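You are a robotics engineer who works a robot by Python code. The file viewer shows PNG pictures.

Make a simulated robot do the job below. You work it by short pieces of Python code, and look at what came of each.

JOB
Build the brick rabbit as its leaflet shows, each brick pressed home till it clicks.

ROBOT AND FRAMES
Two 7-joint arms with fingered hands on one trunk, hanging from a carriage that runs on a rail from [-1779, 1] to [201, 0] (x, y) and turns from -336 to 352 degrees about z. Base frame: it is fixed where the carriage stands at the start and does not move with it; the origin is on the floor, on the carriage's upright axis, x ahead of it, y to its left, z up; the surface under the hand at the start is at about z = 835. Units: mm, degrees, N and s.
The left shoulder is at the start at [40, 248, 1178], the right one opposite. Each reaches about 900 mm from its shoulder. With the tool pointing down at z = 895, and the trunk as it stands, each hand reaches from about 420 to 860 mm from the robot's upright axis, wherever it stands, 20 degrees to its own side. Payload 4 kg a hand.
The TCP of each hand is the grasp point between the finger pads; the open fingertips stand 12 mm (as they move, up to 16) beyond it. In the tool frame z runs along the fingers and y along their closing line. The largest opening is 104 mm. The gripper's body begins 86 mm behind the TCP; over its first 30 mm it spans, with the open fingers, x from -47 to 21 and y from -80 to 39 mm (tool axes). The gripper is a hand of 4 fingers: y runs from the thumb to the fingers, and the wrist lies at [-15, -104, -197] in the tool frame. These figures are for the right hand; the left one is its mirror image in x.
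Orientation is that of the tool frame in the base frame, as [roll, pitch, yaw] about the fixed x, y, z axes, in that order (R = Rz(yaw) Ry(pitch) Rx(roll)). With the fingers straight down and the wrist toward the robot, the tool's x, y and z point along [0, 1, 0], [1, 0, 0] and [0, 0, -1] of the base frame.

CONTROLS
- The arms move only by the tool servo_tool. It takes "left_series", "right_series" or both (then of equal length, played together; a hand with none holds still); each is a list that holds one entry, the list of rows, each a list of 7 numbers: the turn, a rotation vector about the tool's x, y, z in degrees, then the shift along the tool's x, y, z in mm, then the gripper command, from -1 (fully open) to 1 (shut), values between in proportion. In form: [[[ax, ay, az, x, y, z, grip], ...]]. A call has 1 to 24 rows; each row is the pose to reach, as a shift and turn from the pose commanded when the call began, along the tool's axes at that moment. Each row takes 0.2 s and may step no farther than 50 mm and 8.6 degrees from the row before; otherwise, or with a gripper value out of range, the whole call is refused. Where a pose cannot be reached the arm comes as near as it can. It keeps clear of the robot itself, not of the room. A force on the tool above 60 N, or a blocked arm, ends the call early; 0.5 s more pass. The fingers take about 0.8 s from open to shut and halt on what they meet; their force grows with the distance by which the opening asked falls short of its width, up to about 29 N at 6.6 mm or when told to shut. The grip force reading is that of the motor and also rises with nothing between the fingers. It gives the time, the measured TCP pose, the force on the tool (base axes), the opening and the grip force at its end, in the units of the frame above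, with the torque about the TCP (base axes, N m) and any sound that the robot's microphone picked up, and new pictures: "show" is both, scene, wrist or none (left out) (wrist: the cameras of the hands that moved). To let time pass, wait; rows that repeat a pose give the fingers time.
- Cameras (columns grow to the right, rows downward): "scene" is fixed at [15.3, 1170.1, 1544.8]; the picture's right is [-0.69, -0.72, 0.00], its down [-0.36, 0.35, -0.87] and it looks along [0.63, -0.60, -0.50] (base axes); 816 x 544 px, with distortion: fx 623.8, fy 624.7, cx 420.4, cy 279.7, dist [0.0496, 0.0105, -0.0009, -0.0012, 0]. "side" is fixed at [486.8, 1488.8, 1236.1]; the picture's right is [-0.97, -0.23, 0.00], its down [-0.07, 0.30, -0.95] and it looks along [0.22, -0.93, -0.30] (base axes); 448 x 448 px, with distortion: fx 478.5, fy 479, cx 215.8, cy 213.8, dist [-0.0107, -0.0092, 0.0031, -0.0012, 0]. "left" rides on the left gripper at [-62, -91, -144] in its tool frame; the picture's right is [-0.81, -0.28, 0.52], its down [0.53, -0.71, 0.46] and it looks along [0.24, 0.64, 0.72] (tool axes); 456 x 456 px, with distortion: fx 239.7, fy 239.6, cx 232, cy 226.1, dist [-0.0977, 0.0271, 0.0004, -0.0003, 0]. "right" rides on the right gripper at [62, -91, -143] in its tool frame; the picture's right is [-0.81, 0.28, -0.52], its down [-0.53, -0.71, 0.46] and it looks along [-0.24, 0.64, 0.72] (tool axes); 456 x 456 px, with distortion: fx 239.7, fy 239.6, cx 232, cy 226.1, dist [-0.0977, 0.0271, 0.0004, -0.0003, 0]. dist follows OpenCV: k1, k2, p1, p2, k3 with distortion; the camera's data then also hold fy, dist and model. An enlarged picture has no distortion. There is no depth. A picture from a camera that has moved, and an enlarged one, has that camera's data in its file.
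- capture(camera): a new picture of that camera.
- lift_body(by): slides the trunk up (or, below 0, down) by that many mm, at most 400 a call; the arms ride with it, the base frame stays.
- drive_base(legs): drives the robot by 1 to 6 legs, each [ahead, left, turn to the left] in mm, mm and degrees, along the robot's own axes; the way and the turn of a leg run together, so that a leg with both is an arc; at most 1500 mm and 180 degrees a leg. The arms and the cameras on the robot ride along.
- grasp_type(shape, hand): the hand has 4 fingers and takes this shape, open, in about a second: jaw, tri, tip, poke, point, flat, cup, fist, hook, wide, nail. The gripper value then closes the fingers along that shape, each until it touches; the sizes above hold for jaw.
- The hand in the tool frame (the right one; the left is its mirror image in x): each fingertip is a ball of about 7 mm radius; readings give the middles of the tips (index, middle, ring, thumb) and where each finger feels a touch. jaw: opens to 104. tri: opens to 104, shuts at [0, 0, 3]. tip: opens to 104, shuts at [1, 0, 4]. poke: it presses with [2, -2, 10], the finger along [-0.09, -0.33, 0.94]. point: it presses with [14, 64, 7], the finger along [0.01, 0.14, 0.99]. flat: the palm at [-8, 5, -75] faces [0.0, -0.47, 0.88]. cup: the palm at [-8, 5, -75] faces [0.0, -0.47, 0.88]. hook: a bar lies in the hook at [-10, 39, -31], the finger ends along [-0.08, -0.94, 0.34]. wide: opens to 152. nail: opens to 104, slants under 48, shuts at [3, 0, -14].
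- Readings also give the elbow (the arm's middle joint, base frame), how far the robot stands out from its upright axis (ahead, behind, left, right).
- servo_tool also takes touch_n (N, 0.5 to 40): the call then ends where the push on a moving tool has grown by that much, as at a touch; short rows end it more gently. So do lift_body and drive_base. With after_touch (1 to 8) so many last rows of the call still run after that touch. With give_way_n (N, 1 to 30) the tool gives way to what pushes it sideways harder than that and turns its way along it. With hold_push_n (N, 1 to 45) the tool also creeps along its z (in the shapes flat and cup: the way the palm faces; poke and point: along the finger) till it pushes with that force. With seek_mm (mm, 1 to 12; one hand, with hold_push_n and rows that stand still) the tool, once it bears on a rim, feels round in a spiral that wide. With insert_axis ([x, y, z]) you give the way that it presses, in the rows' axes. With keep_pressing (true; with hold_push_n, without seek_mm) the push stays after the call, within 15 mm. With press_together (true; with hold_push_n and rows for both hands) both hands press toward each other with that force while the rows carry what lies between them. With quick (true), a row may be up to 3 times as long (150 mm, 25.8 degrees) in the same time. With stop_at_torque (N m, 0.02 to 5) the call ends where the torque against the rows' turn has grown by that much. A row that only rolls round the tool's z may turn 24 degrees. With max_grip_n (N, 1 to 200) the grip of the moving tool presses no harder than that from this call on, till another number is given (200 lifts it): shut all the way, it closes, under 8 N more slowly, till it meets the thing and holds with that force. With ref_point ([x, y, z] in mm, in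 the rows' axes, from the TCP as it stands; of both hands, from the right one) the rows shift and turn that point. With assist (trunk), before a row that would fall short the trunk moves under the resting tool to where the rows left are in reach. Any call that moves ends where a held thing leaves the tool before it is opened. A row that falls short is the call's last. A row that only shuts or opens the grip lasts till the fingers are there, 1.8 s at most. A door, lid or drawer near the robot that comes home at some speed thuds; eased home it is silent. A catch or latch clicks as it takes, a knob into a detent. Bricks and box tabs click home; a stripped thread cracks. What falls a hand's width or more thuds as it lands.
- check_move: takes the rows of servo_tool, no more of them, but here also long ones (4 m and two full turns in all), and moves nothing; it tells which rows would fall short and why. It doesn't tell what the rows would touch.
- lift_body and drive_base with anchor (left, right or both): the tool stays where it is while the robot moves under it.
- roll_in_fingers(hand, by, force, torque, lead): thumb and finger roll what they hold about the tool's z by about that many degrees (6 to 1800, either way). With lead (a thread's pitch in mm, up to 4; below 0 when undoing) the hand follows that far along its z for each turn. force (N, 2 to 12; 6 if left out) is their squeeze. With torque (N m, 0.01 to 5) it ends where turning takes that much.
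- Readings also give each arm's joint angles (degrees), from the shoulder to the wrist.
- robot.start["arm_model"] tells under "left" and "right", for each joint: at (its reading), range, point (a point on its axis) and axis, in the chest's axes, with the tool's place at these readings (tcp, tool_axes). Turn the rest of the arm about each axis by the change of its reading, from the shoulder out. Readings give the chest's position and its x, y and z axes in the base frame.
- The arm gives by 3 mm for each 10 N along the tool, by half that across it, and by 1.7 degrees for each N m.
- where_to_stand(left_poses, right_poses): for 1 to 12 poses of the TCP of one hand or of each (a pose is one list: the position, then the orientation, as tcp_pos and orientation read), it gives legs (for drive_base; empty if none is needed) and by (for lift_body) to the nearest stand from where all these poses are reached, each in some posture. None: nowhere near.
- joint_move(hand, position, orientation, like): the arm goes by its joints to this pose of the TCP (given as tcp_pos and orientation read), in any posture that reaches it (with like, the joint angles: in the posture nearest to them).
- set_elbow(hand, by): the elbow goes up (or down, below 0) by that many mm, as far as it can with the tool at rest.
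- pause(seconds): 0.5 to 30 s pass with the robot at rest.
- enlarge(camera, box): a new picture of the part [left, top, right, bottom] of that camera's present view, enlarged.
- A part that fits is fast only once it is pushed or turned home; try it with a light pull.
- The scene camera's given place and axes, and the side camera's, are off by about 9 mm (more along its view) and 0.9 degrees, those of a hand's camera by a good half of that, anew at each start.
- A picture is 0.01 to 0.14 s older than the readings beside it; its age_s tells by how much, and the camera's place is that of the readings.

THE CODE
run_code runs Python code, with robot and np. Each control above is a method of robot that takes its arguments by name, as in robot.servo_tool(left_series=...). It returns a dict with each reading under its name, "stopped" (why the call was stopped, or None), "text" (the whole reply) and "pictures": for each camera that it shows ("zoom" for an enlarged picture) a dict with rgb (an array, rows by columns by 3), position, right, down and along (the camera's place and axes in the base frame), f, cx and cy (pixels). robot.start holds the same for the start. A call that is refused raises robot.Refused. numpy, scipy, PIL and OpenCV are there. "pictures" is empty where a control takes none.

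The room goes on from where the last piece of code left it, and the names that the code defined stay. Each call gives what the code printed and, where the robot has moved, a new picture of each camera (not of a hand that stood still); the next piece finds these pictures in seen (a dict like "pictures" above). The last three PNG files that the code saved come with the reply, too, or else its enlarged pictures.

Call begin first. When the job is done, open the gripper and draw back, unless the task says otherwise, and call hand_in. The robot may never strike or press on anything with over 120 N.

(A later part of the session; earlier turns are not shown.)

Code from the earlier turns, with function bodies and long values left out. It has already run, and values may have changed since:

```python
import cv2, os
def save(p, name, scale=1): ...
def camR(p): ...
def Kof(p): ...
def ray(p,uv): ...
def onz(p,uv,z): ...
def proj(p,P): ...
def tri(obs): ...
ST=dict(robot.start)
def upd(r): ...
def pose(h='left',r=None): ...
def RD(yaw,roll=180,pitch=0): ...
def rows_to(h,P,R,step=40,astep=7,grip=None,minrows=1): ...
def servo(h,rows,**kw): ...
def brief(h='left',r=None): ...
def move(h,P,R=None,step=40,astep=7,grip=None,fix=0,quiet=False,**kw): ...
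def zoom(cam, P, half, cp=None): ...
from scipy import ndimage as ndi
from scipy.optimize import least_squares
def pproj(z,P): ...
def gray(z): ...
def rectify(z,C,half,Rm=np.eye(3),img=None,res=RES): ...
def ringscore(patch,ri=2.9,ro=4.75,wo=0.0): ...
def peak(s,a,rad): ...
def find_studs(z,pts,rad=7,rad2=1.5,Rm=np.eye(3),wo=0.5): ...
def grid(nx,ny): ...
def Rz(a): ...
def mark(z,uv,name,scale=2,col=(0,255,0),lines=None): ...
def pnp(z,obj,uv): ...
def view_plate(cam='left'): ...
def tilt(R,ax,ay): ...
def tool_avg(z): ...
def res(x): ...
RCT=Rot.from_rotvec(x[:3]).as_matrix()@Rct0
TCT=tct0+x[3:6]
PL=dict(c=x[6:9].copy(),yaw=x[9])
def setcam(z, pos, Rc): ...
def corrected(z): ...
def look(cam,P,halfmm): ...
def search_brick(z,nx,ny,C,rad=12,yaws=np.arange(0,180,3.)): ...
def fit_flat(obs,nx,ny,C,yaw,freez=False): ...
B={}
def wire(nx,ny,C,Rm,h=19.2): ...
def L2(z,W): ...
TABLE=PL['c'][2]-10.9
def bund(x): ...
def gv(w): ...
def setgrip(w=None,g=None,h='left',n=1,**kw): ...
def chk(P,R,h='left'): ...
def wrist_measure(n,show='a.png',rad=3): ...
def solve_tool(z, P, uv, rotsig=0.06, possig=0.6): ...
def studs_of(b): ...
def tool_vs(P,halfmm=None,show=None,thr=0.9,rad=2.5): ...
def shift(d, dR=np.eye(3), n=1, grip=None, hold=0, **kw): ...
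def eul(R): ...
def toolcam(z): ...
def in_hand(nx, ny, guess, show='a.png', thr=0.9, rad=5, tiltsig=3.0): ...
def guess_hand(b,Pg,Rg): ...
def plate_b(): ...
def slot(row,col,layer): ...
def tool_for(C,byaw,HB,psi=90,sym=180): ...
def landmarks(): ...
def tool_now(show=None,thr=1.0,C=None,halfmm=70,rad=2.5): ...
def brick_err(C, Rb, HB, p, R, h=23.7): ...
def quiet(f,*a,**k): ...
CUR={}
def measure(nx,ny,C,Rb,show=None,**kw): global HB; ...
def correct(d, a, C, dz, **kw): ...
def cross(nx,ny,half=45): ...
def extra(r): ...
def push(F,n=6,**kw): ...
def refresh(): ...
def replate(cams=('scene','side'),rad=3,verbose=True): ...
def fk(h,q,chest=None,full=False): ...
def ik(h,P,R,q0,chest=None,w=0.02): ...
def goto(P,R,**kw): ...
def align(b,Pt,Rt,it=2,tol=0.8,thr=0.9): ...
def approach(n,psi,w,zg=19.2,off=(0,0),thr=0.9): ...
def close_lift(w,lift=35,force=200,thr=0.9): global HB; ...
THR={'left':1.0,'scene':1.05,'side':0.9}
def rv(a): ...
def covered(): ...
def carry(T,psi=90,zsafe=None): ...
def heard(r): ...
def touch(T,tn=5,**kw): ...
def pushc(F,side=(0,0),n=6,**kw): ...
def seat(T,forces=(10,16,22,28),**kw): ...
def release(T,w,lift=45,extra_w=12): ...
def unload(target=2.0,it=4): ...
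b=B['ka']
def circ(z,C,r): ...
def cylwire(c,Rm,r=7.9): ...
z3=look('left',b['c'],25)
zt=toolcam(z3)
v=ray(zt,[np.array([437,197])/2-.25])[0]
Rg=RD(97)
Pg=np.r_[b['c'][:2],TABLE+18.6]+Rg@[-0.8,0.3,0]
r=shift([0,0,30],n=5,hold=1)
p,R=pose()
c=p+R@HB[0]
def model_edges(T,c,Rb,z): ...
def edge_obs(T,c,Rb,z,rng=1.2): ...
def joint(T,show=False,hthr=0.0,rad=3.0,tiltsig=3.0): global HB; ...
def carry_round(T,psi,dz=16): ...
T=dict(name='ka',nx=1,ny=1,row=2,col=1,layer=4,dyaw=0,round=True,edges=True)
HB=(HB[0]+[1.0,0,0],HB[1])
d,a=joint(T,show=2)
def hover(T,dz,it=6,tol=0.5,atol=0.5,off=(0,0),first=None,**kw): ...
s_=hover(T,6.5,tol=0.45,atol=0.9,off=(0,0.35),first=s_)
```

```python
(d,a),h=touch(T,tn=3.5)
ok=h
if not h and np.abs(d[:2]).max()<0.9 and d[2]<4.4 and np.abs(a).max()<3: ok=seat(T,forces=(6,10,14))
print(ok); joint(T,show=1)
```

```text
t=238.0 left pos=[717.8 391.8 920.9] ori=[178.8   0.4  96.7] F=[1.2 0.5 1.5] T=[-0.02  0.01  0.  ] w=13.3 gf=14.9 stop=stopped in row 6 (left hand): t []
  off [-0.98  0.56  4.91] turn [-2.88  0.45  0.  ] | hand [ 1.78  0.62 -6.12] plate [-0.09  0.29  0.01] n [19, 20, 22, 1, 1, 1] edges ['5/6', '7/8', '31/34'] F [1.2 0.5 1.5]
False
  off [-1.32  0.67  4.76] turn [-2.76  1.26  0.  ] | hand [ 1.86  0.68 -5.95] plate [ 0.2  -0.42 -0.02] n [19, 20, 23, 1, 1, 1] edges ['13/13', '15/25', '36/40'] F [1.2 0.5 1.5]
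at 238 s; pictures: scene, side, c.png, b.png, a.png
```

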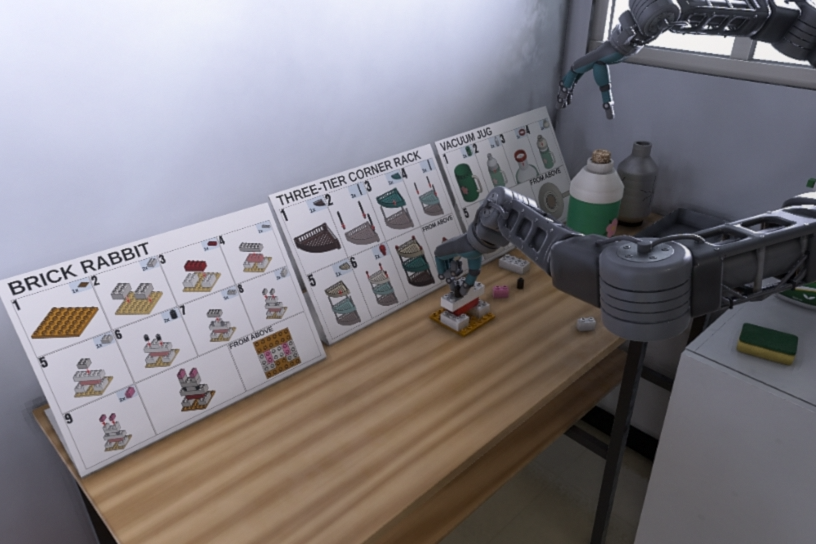

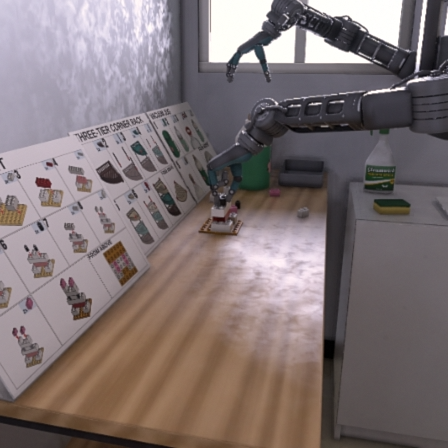

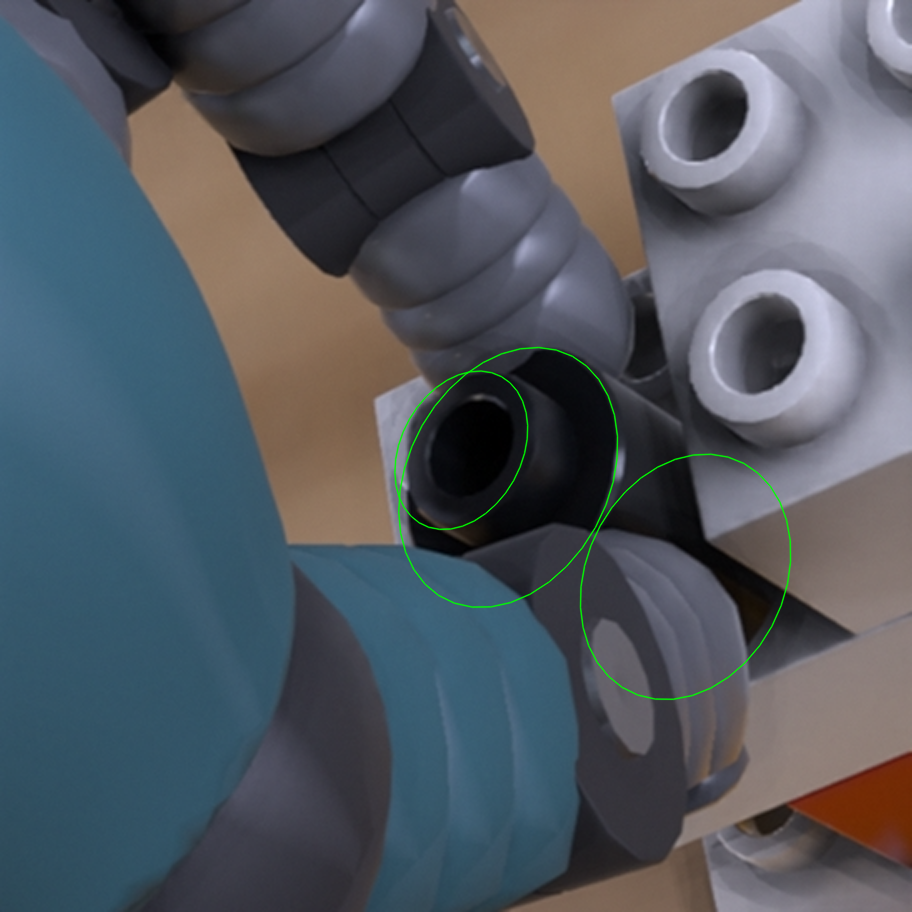

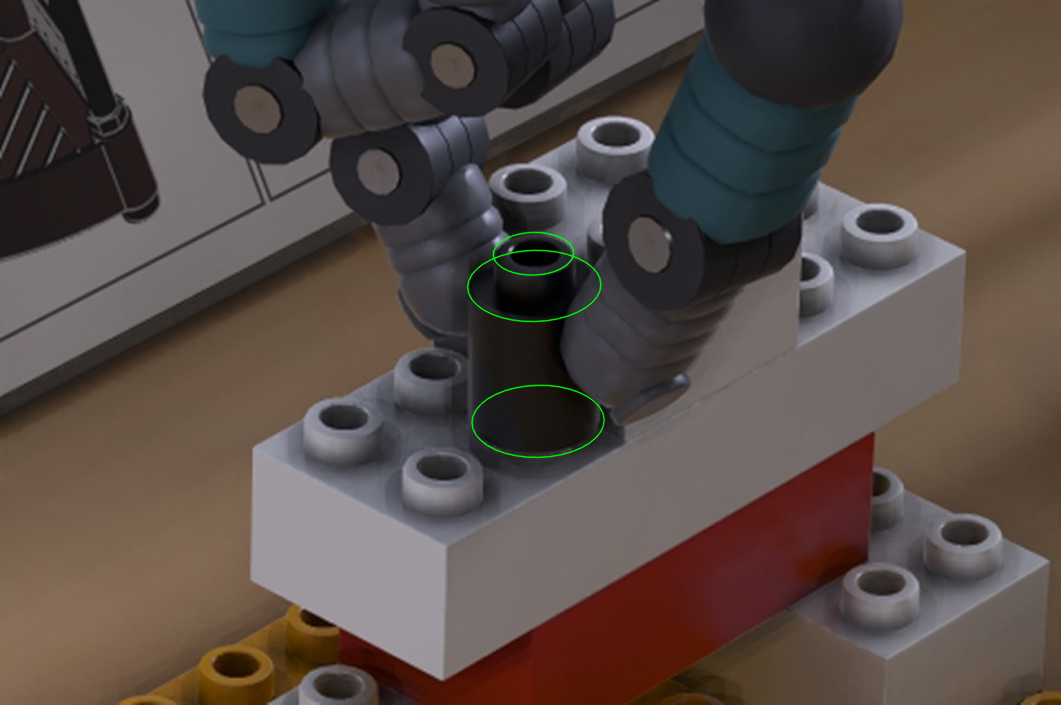

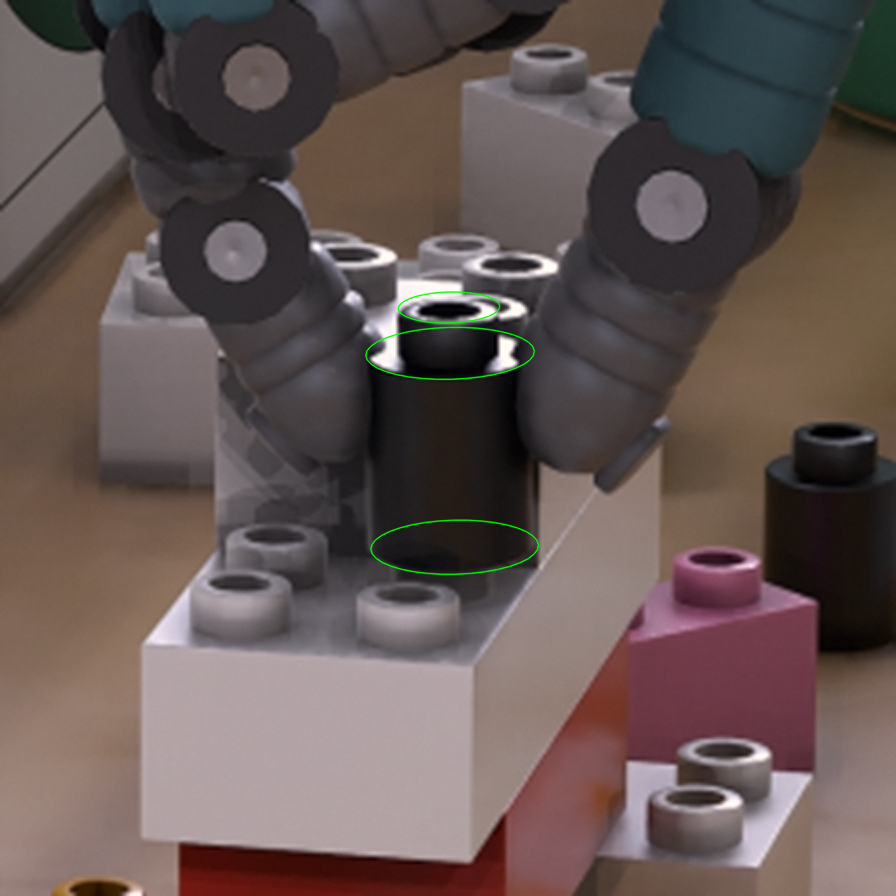

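```python
r=shift([0.5,0,2.5],n=2,hold=1)
s_=hover(T,5.8,tol=0.4,atol=1.2,off=(0,0.2),it=5)
def creep(T,goal=3.9,it=6,off=(0,0),**kw):
    d,a=CUR['d'],CUR['a']
    for i in range(it):
        e=d[:2]-np.array(off)
        F=ST['left_wrist_force'][2]
        dz=-1.2 if (np.abs(e).max()<0.7 and F<4) else (0.3 if F>2.5 else 0)
        r=shift([-e[0]*0.6,-e[1]*0.6,dz],hold=2); 
        d,a=joint(T,**kw)
        if heard(r): print(heard(r)); return True
        if d[2]<goal: break
    return False
h=creep(T); joint(T,show=1)
```

```text
off [ 0.26 -0.22  5.98] turn [-3.52 -0.46  0.  ] | hand [-0.32  0.67 -5.55] plate [-0.23 -0.68  0.06] n [19, 20, 22, 1, 1, 1] edges ['7/9', '6/6', '19/24'] F [0.  0.7 0.3]
  off [-0.17 -0.42  6.02] turn [-2.49 -0.4   0.  ] | hand [-0.32  0.72 -5.56] plate [-0.16 -0.69 -0.06] n [19, 20, 24, 1, 1, 1] edges ['13/18', '27/30', '25/27'] F [-1.1 -0.1  0. ]
  off [0.17 0.81 6.3 ] turn [ 1.6  -2.22  0.  ] | hand [-0.81 -0.21 -5.69] plate [ 0.14 -0.45  0.04] n [18, 20, 23, 1, 1, 1] edges ['6/7', '20/20', '13/14'] F [ 0.3  0.3 -0.8]
  off [0.25 0.71 6.2 ] turn [ 1.37  0.53 -0.  ] | hand [-0.58 -0.19 -5.72] plate [-0.    0.03  0.01] n [19, 20, 23, 1, 1, 1] edges ['8/9', '19/19', '18/23'] F [0.3 0.1 0.6]
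  off [ 0.33 -0.42  5.98] turn [-0.65 -0.09  0.  ] | hand [-0.56 -0.19 -5.66] plate [-0.   -0.04 -0.  ] n [19, 21, 23, 1, 1, 1] edges ['2/4', '20/20', '16/19'] F [0.  0.1 0.5]
  off [0.46 0.65 5.86] turn [-0.39 -0.17  0.  ] | hand [-0.19 -0.1  -5.67] plate [-0.06  0.1  -0.01] n [19, 20, 23, 1, 1, 1] edges ['11/17', '13/13', '17/23'] F [-1.3  0.6  0. ]
  off [0.23 1.83 4.78] turn [ 0.55  0.64 -0.  ] | hand [ 0.22  0.09 -5.77] plate [ 0.   -0.02 -0.01] n [19, 20, 23, 1, 1, 1] edges ['5/8', '17/17', '27/30'] F [-0.6 -0.3  0.5]
  off [-0.22  0.77  4.84] turn [ 0.1  -0.02  0.  ] | hand [ 0.28  0.07 -5.78] plate [-0.01 -0.12  0.01] n [19, 19, 23, 1, 1, 1] edges ['8/10', '19/19', '28/34'] F [ 0.4 -1.4 -0.1]
  off [-0.35 -0.15  4.32] turn [ 1.57  2.19 -0.  ] | hand [ 0.04  0.43 -5.91] plate [-0.04  0.07  0.  ] n [18, 19, 24, 1, 1, 1] edges ['5/9', '16/16', '32/33'] F [ 0.5 -0.7  0.3]
  off [ 0.1  -0.05  3.68] turn [ 0.68  0.71 -0.  ] | hand [ 0.3   0.06 -5.88] plate [-0.49  0.26  0.23] n [19, 20, 25, 1, 1, 1] edges ['5/9', '7/7', '27/28'] F [ 0.6 -0.8  0.3]
  off [-0.04  0.13  3.61] turn [ 0.98  1.06 -0.  ] | hand [ 0.36  0.09 -5.78] plate [ 0.11 -0.17  0.02] n [18, 19, 24, 1, 1, 1] edges ['8/12', '16/16', '30/31'] F [ 0.6 -0.8  0.3]
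at 245 s; pictures: scene, left, side, c.png, b.png, a.png
```

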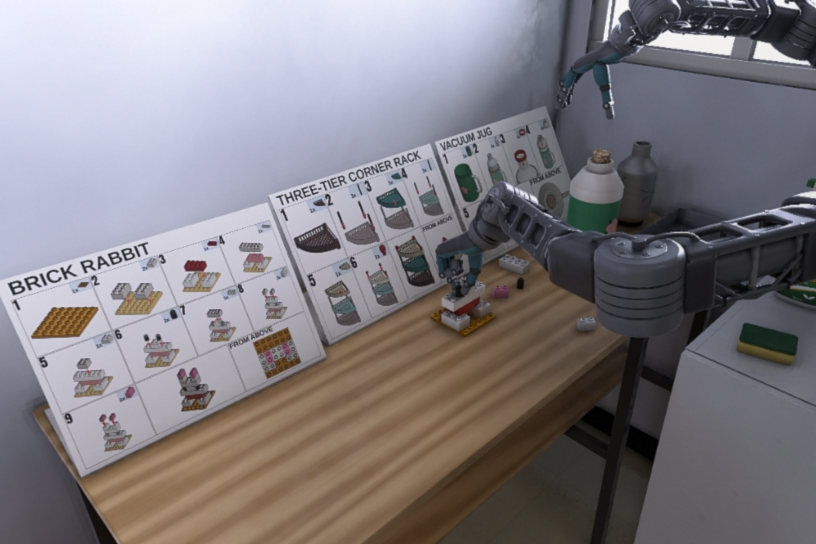

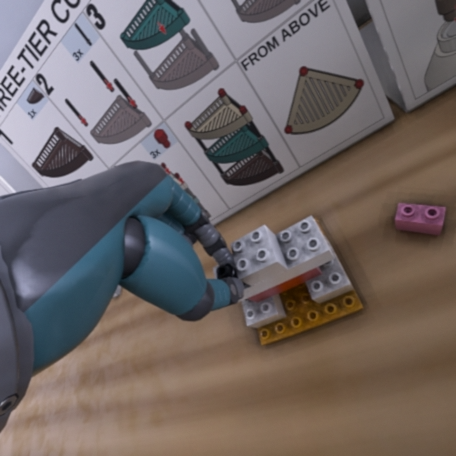

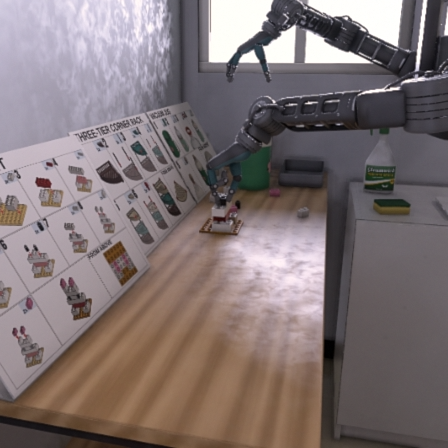

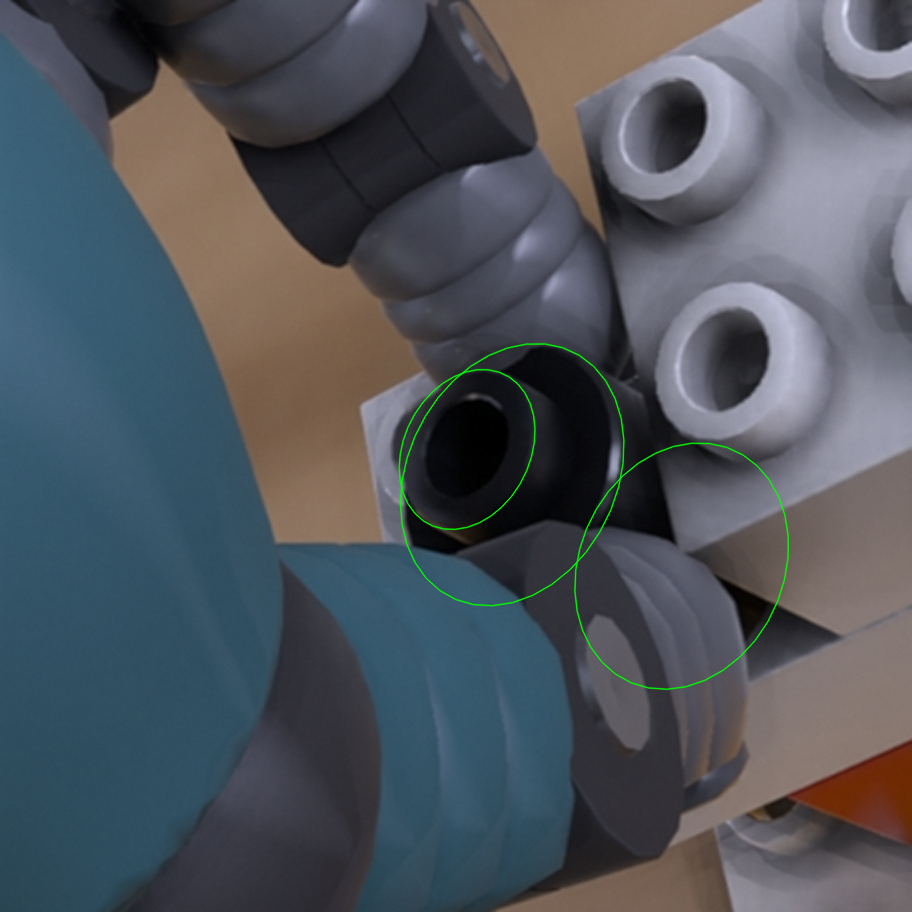

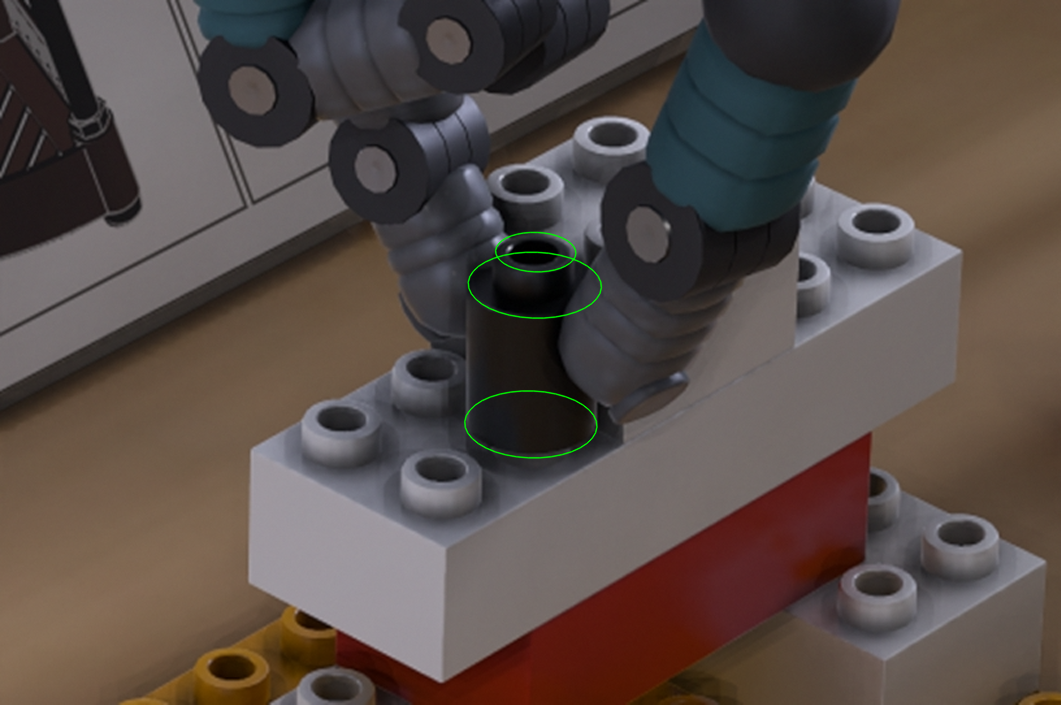

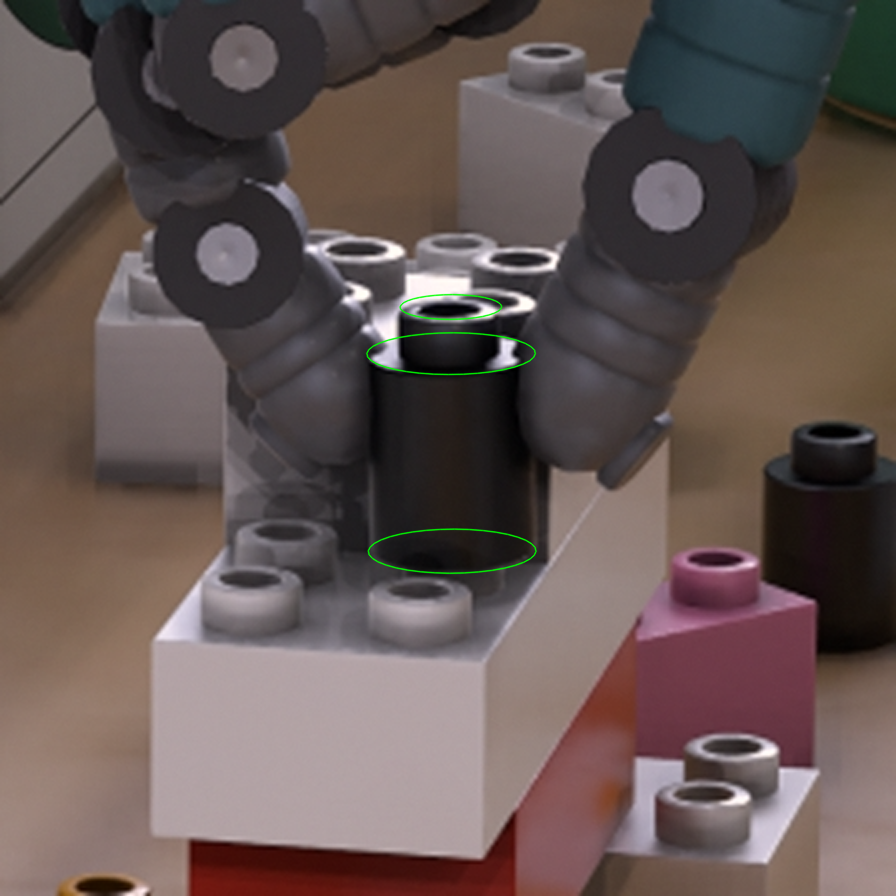

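```python
ok=seat(T,forces=(5,9,13,17))
print(ok); joint(T,show=1)
```

```text
t=246.4 left pos=[718.3 390.  917.1] ori=[-179.6   -2.6   96.8] F=[-0.2  0.   3.8] T=[0.   0.   0.02] w=13.5 gf=14.9 stop=None []
  off [-0.58  0.47  0.99] turn [ 1.38  3.9  -0.  ] | hand [ 0.18  0.3  -5.6 ] plate [-0.08  0.34  0.02] n [18, 20, 24, 1, 1, 1] edges ['2/4', '5/10', '30/33'] F [-0.2  0.   3.8]
check!
False
  off [-1.56  0.72  1.  ] turn [ 1.95  6.26 -0.  ] | hand [ 0.2   0.28 -5.58] plate [ 0.03 -0.1   0.  ] n [18, 19, 24, 1, 1, 1] edges ['10/13', '26/29', '18/23'] F [-0.2  0.   3.8]
at 246 s; pictures: scene, side, c.png, b.png, a.png
```

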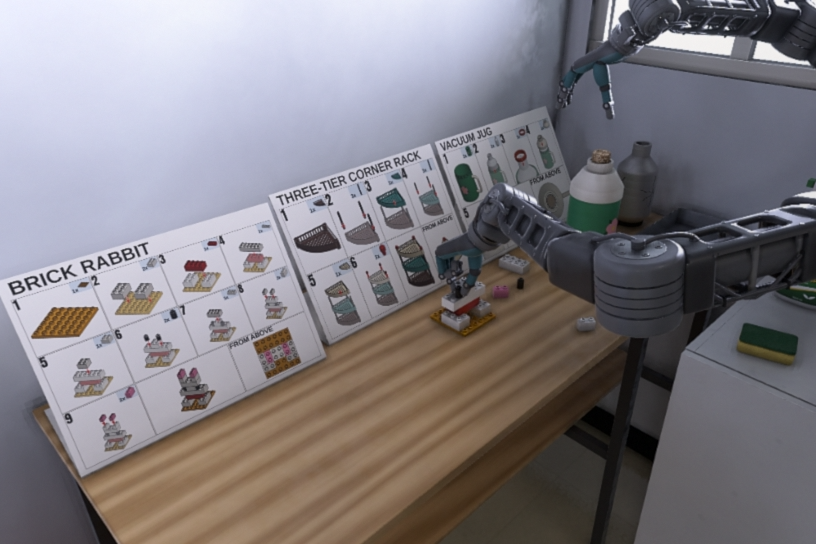

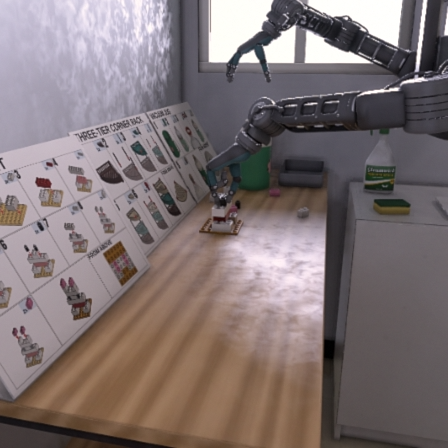

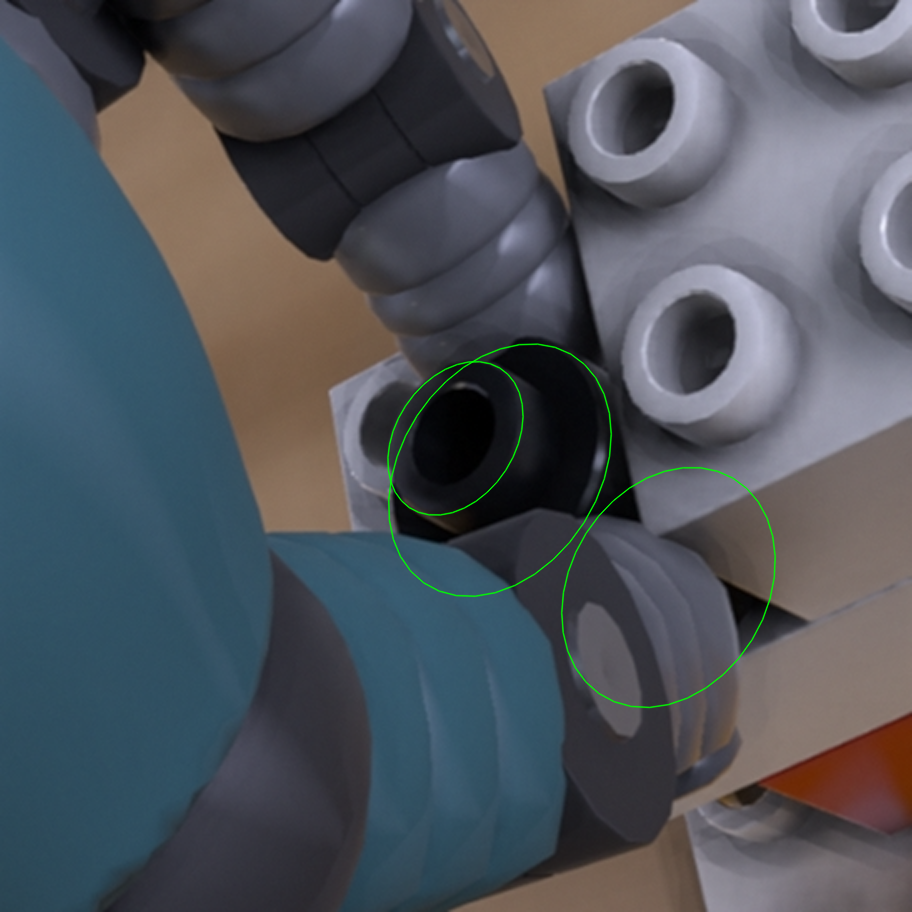

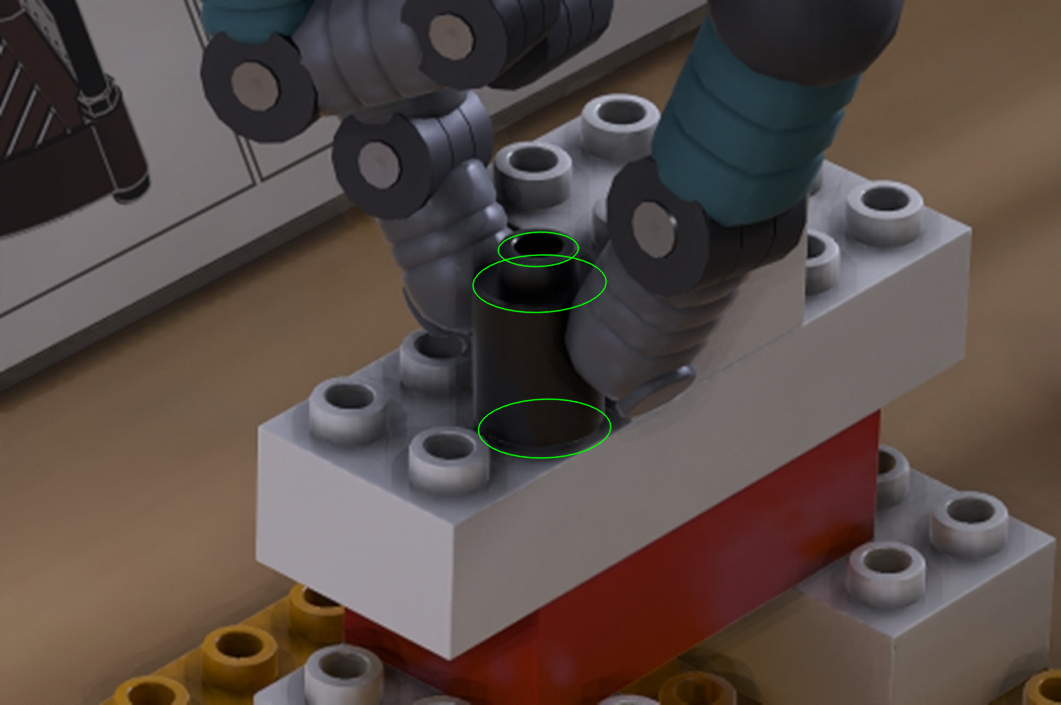

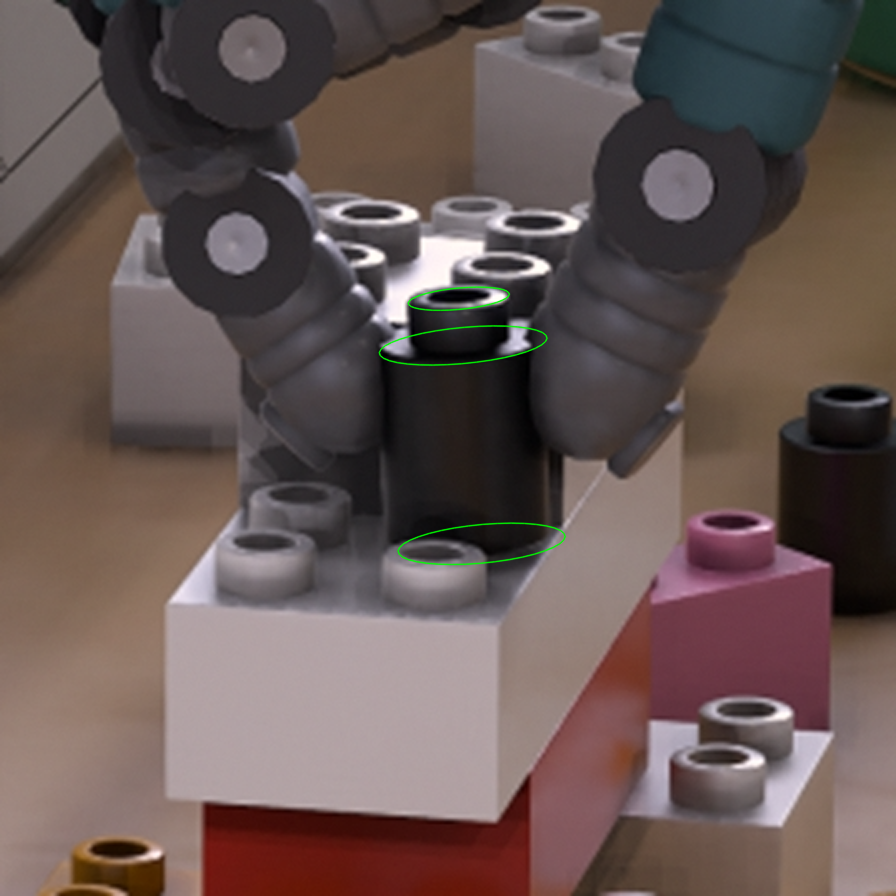

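```python
def upright(T,**kw):
    # measure with the brick taken as upright: only its stud counts
    global HB
    R=pose()[1]; Rw=R@HB[1]; HB=(HB[0],R.T@Rz(np.degrees(np.arctan2(Rw[1,0],Rw[0,0]))))
    return joint(dict(T,edges=False),tiltsig=0.05 if T.get('round') else 1.0,**kw)
upright(T)
for F in (9,13):
    r=pushc(F); upright(T,show=1)
    if heard(r): break
```

```text
off [ 0.89 -0.29  1.26] turn [-0.13  0.01  0.  ] | hand [ 0.09  0.15 -5.95] plate [-0.02  0.09 -0.02] n [19, 20, 24, 1, 1, 1] edges [] F [-0.2  0.   3.8]
t=247.8 left pos=[718.7 389.4 916.1] ori=[-179.8   -2.5   96.6] F=[-2.5 -0.4  8.2] T=[-0.01 -0.02 -0.03] w=13.6 gf=15.0 stop=None ['heard: click']
  off [ 0.05 -0.13  0.29] turn [-0.02  0.03  0.  ] | hand [ 0.15 -0.27 -6.48] plate [ 0.71  0.24 -0.08] n [18, 19, 24, 1, 1, 1] edges [] F [-2.5 -0.4  8.2]
at 248 s; pictures: scene, side, c.png, b.png, a.png
```

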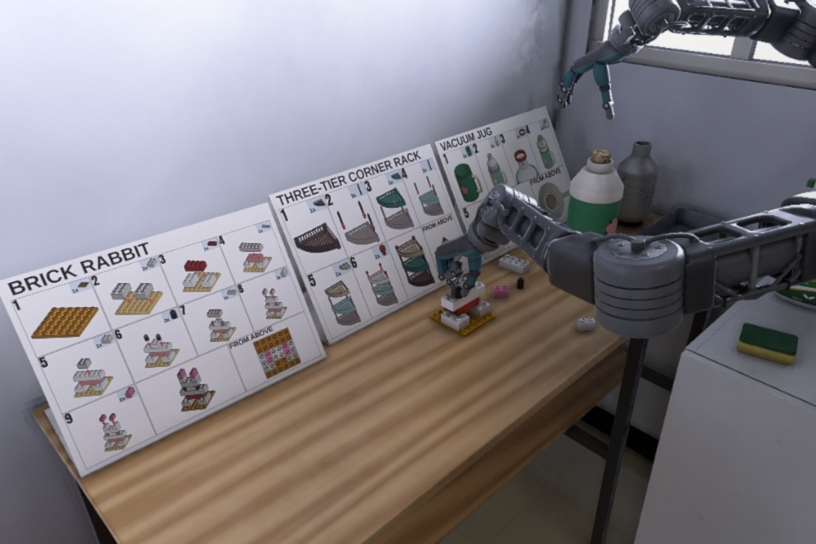

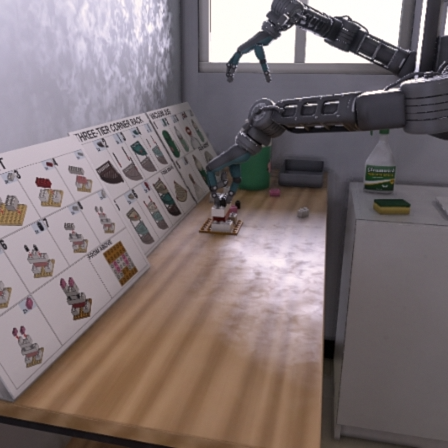

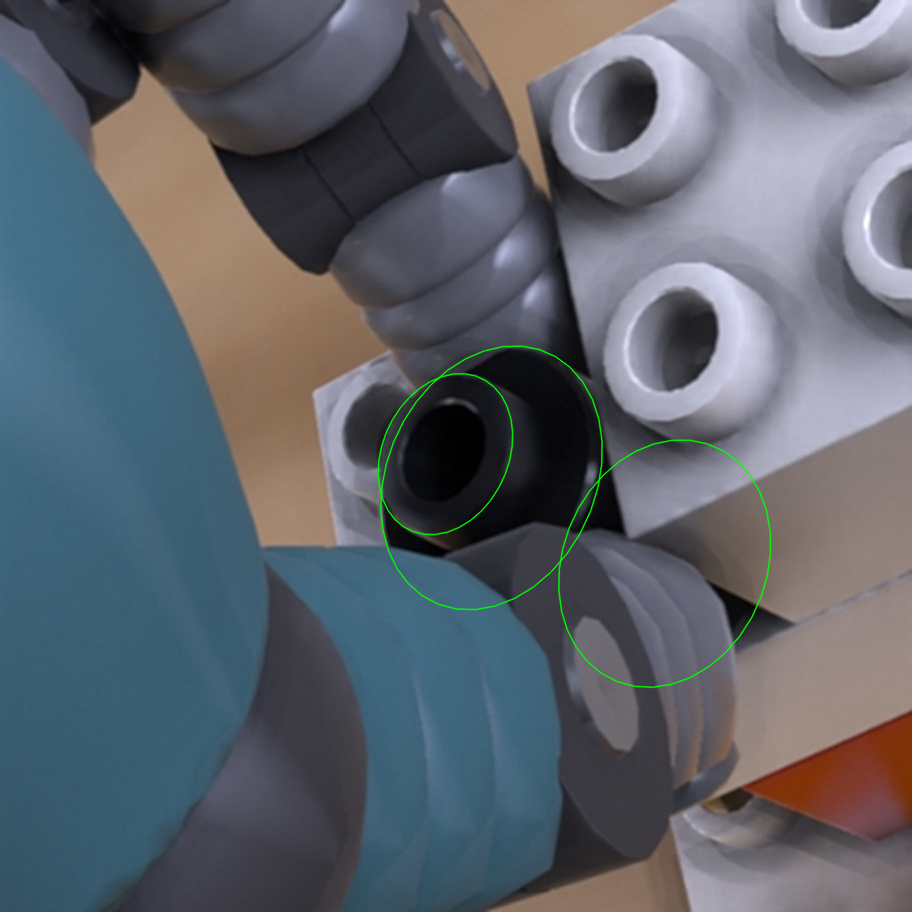

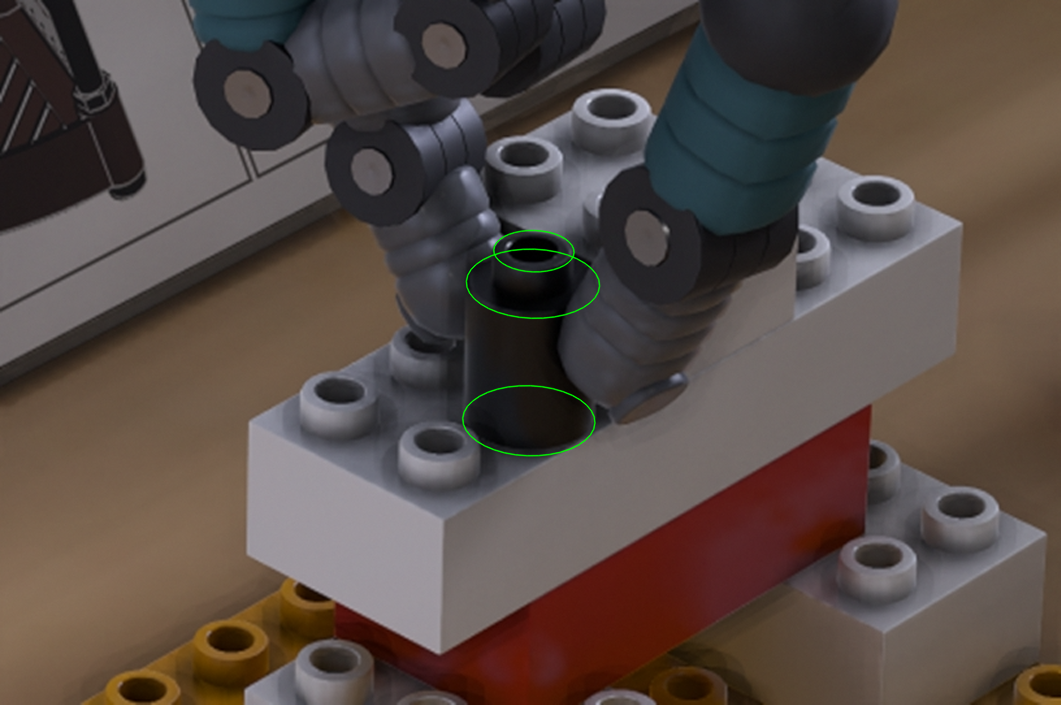

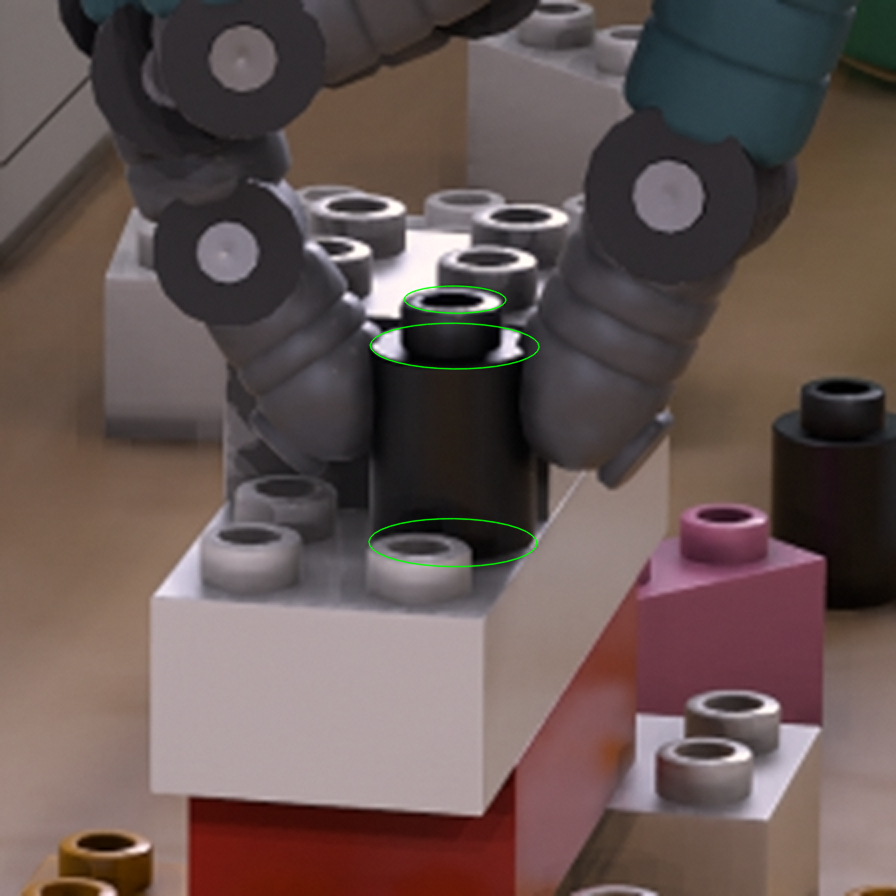

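```python
r=pushc(12,side=(-0.4,0)); upright(T)
obs=release(T,16,extra_w=9)
for (z,uv,ok),nm,s in zip(obs,('d.png','e.png'),(1.3,2)): mark(z,[],nm,s)
goto(pose()[0]+[0,0,15],pose()[1],step=20)
def pick_eye(n,psi):
    global HB
    b=B[n]; approach(n,psi,30,zg=18.4,off=(-0.5,0.3),thr=0.5)
    Rg=RD(psi); Pg=np.r_[b['c'][:2],TABLE+18.4]+Rg@[-0.5,0.3,0]
    for i in range(5):
        p,R,e,k=tool_vs(studs_of(b),thr=0.5); d=Pg-p; print(R.T@d)
        if np.abs(d).max()<0.55 or i==4: break
        shift(d*0.6,hold=1)
    CUR.update(Pg=p,Rg=R)
    servo('left',[[0,0,0,0,0,0,gv(x)] for x in (27,24,21,19,17,15,13)],max_grip_n=16); print(brief())
    r=setgrip(g=1.0); print(brief(),ST.get('left_touch'))
    r=shift([0,0,30],n=5,hold=1); print(brief(),heard(r))
    HB=guess_hand(b,CUR['Pg'],CUR['Rg']); p,R=pose(); c=p+R@HB[0]
    z=look('left',c-[0,0,8],25); mark(z,[],'c.png',2,lines=L2(z,cylwire(c,R@HB[1])))
goto([717,230,975],RD(85),step=25)
pick_eye('kb',85)
```

```text
t=249.2 left pos=[717.6 390.4 914.9] ori=[-179.9   -2.5   96.6] F=[-3.1 -1.1 11.6] T=[ 0.01 -0.02  0.01] w=13.9 gf=15.2 stop=None []
  off [-0.21 -0.07  0.08] turn [-0.04  0.01  0.  ] | hand [ 0.26 -0.77 -6.9 ] plate [-0.01  0.    0.01] n [18, 20, 23, 1, 1, 1] edges [] F [-3.1 -1.1 11.6]
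  unload [-0.36 -0.47  5.36] []
  unload [1.3  0.11 4.07] []
t=252.6 left pos=[717.1 392.  916. ] ori=[-179.7   -2.6   96.6] F=[-0.8 -0.4  3.1] T=[-0.02 -0.07 -0.04] w=26.0 gf=0.0 stop=None []
t=254.8 left pos=[717.8 389.7 958.3] ori=[-179.6   -2.6   96.6] F=[ 0.3  0.  -0.6] T=[-0.01  0.    0.  ] w=23.7 gf=0.0 stop=None []
plate moved [-0.31  0.07  0.21] now [726.55 366.9  845.8 ] 1.06 n [22, 26] med 0.055
    w23a image residual mm (right, down) [array([ 0.02, -0.04]), array([-0.1 ,  0.01])]
    w23b image residual mm (right, down) [array([ 0.02, -0.01]), array([-0.03,  0.04])]
    w26 image residual mm (right, down) [array([0.11, 0.07]), array([0.09, 0.02])]
    w22 image residual mm (right, down) [array([0.02, 0.1 ]), array([0.  , 0.05])]
    ka image residual mm (right, down) [None, array([-0.05,  0.17])]
  align err [-2.64  0.82  1.6 ] [-0.04 -0.12  0.34] n 1 e 0.00
  align err [-0.34  0.03 -1.3 ] [-0.07  0.   -0.27] n 1 e 0.00
  align err [ 0.21 -0.93 -0.49] [-0.05  0.06 -0.21] n 1 e 0.00
t=262.0 left pos=[717.  187.6 853.4] ori=[180.   -0.1  85.2] F=[ 0.5  0.1 -0.4] T=[ 0.01 -0.03 -0.01] w=28.4 gf=0.1 stop=None
  align err [-0.51  0.84 -1.18] [-0.03 -0.   -0.17] n 1 e 0.00
  align err [ 0.47  0.29 -1.52] [-0.07 -0.   -0.24] n 1 e 0.00
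joints [72.1, 48.6, -89.5, 101.4, 43.3, -58.1, 61.2] [387.4, 473.6, 1119.5]
[0.31 0.44 1.53]
[ 0.02  0.15 -0.07]
t=265.0 left pos=[716.3 187.5 852.3] ori=[180.   -0.1  85.2] F=[-0.5 -0.5 -0.1] T=[0.04 0.01 0.02] w=17.1 gf=15.9 stop=None
t=265.4 left pos=[716.3 187.5 852.3] ori=[180.   -0.1  85.2] F=[-0.9 -0.2 -0.3] T=[0.   0.02 0.  ] w=17.1 gf=15.5 stop=None [[0.5, 9.1, 2.9], None, None, [0.1, -5.8, 1.1]]
t=266.9 left pos=[717.1 187.7 880.7] ori=[180.   -0.1  85.2] F=[-0.7 -0.1 -0.4] T=[-0.01  0.02  0.  ] w=17.1 gf=15.8 stop=None []
at 267 s; pictures: scene, left, side, d.png, e.png, c.png
```

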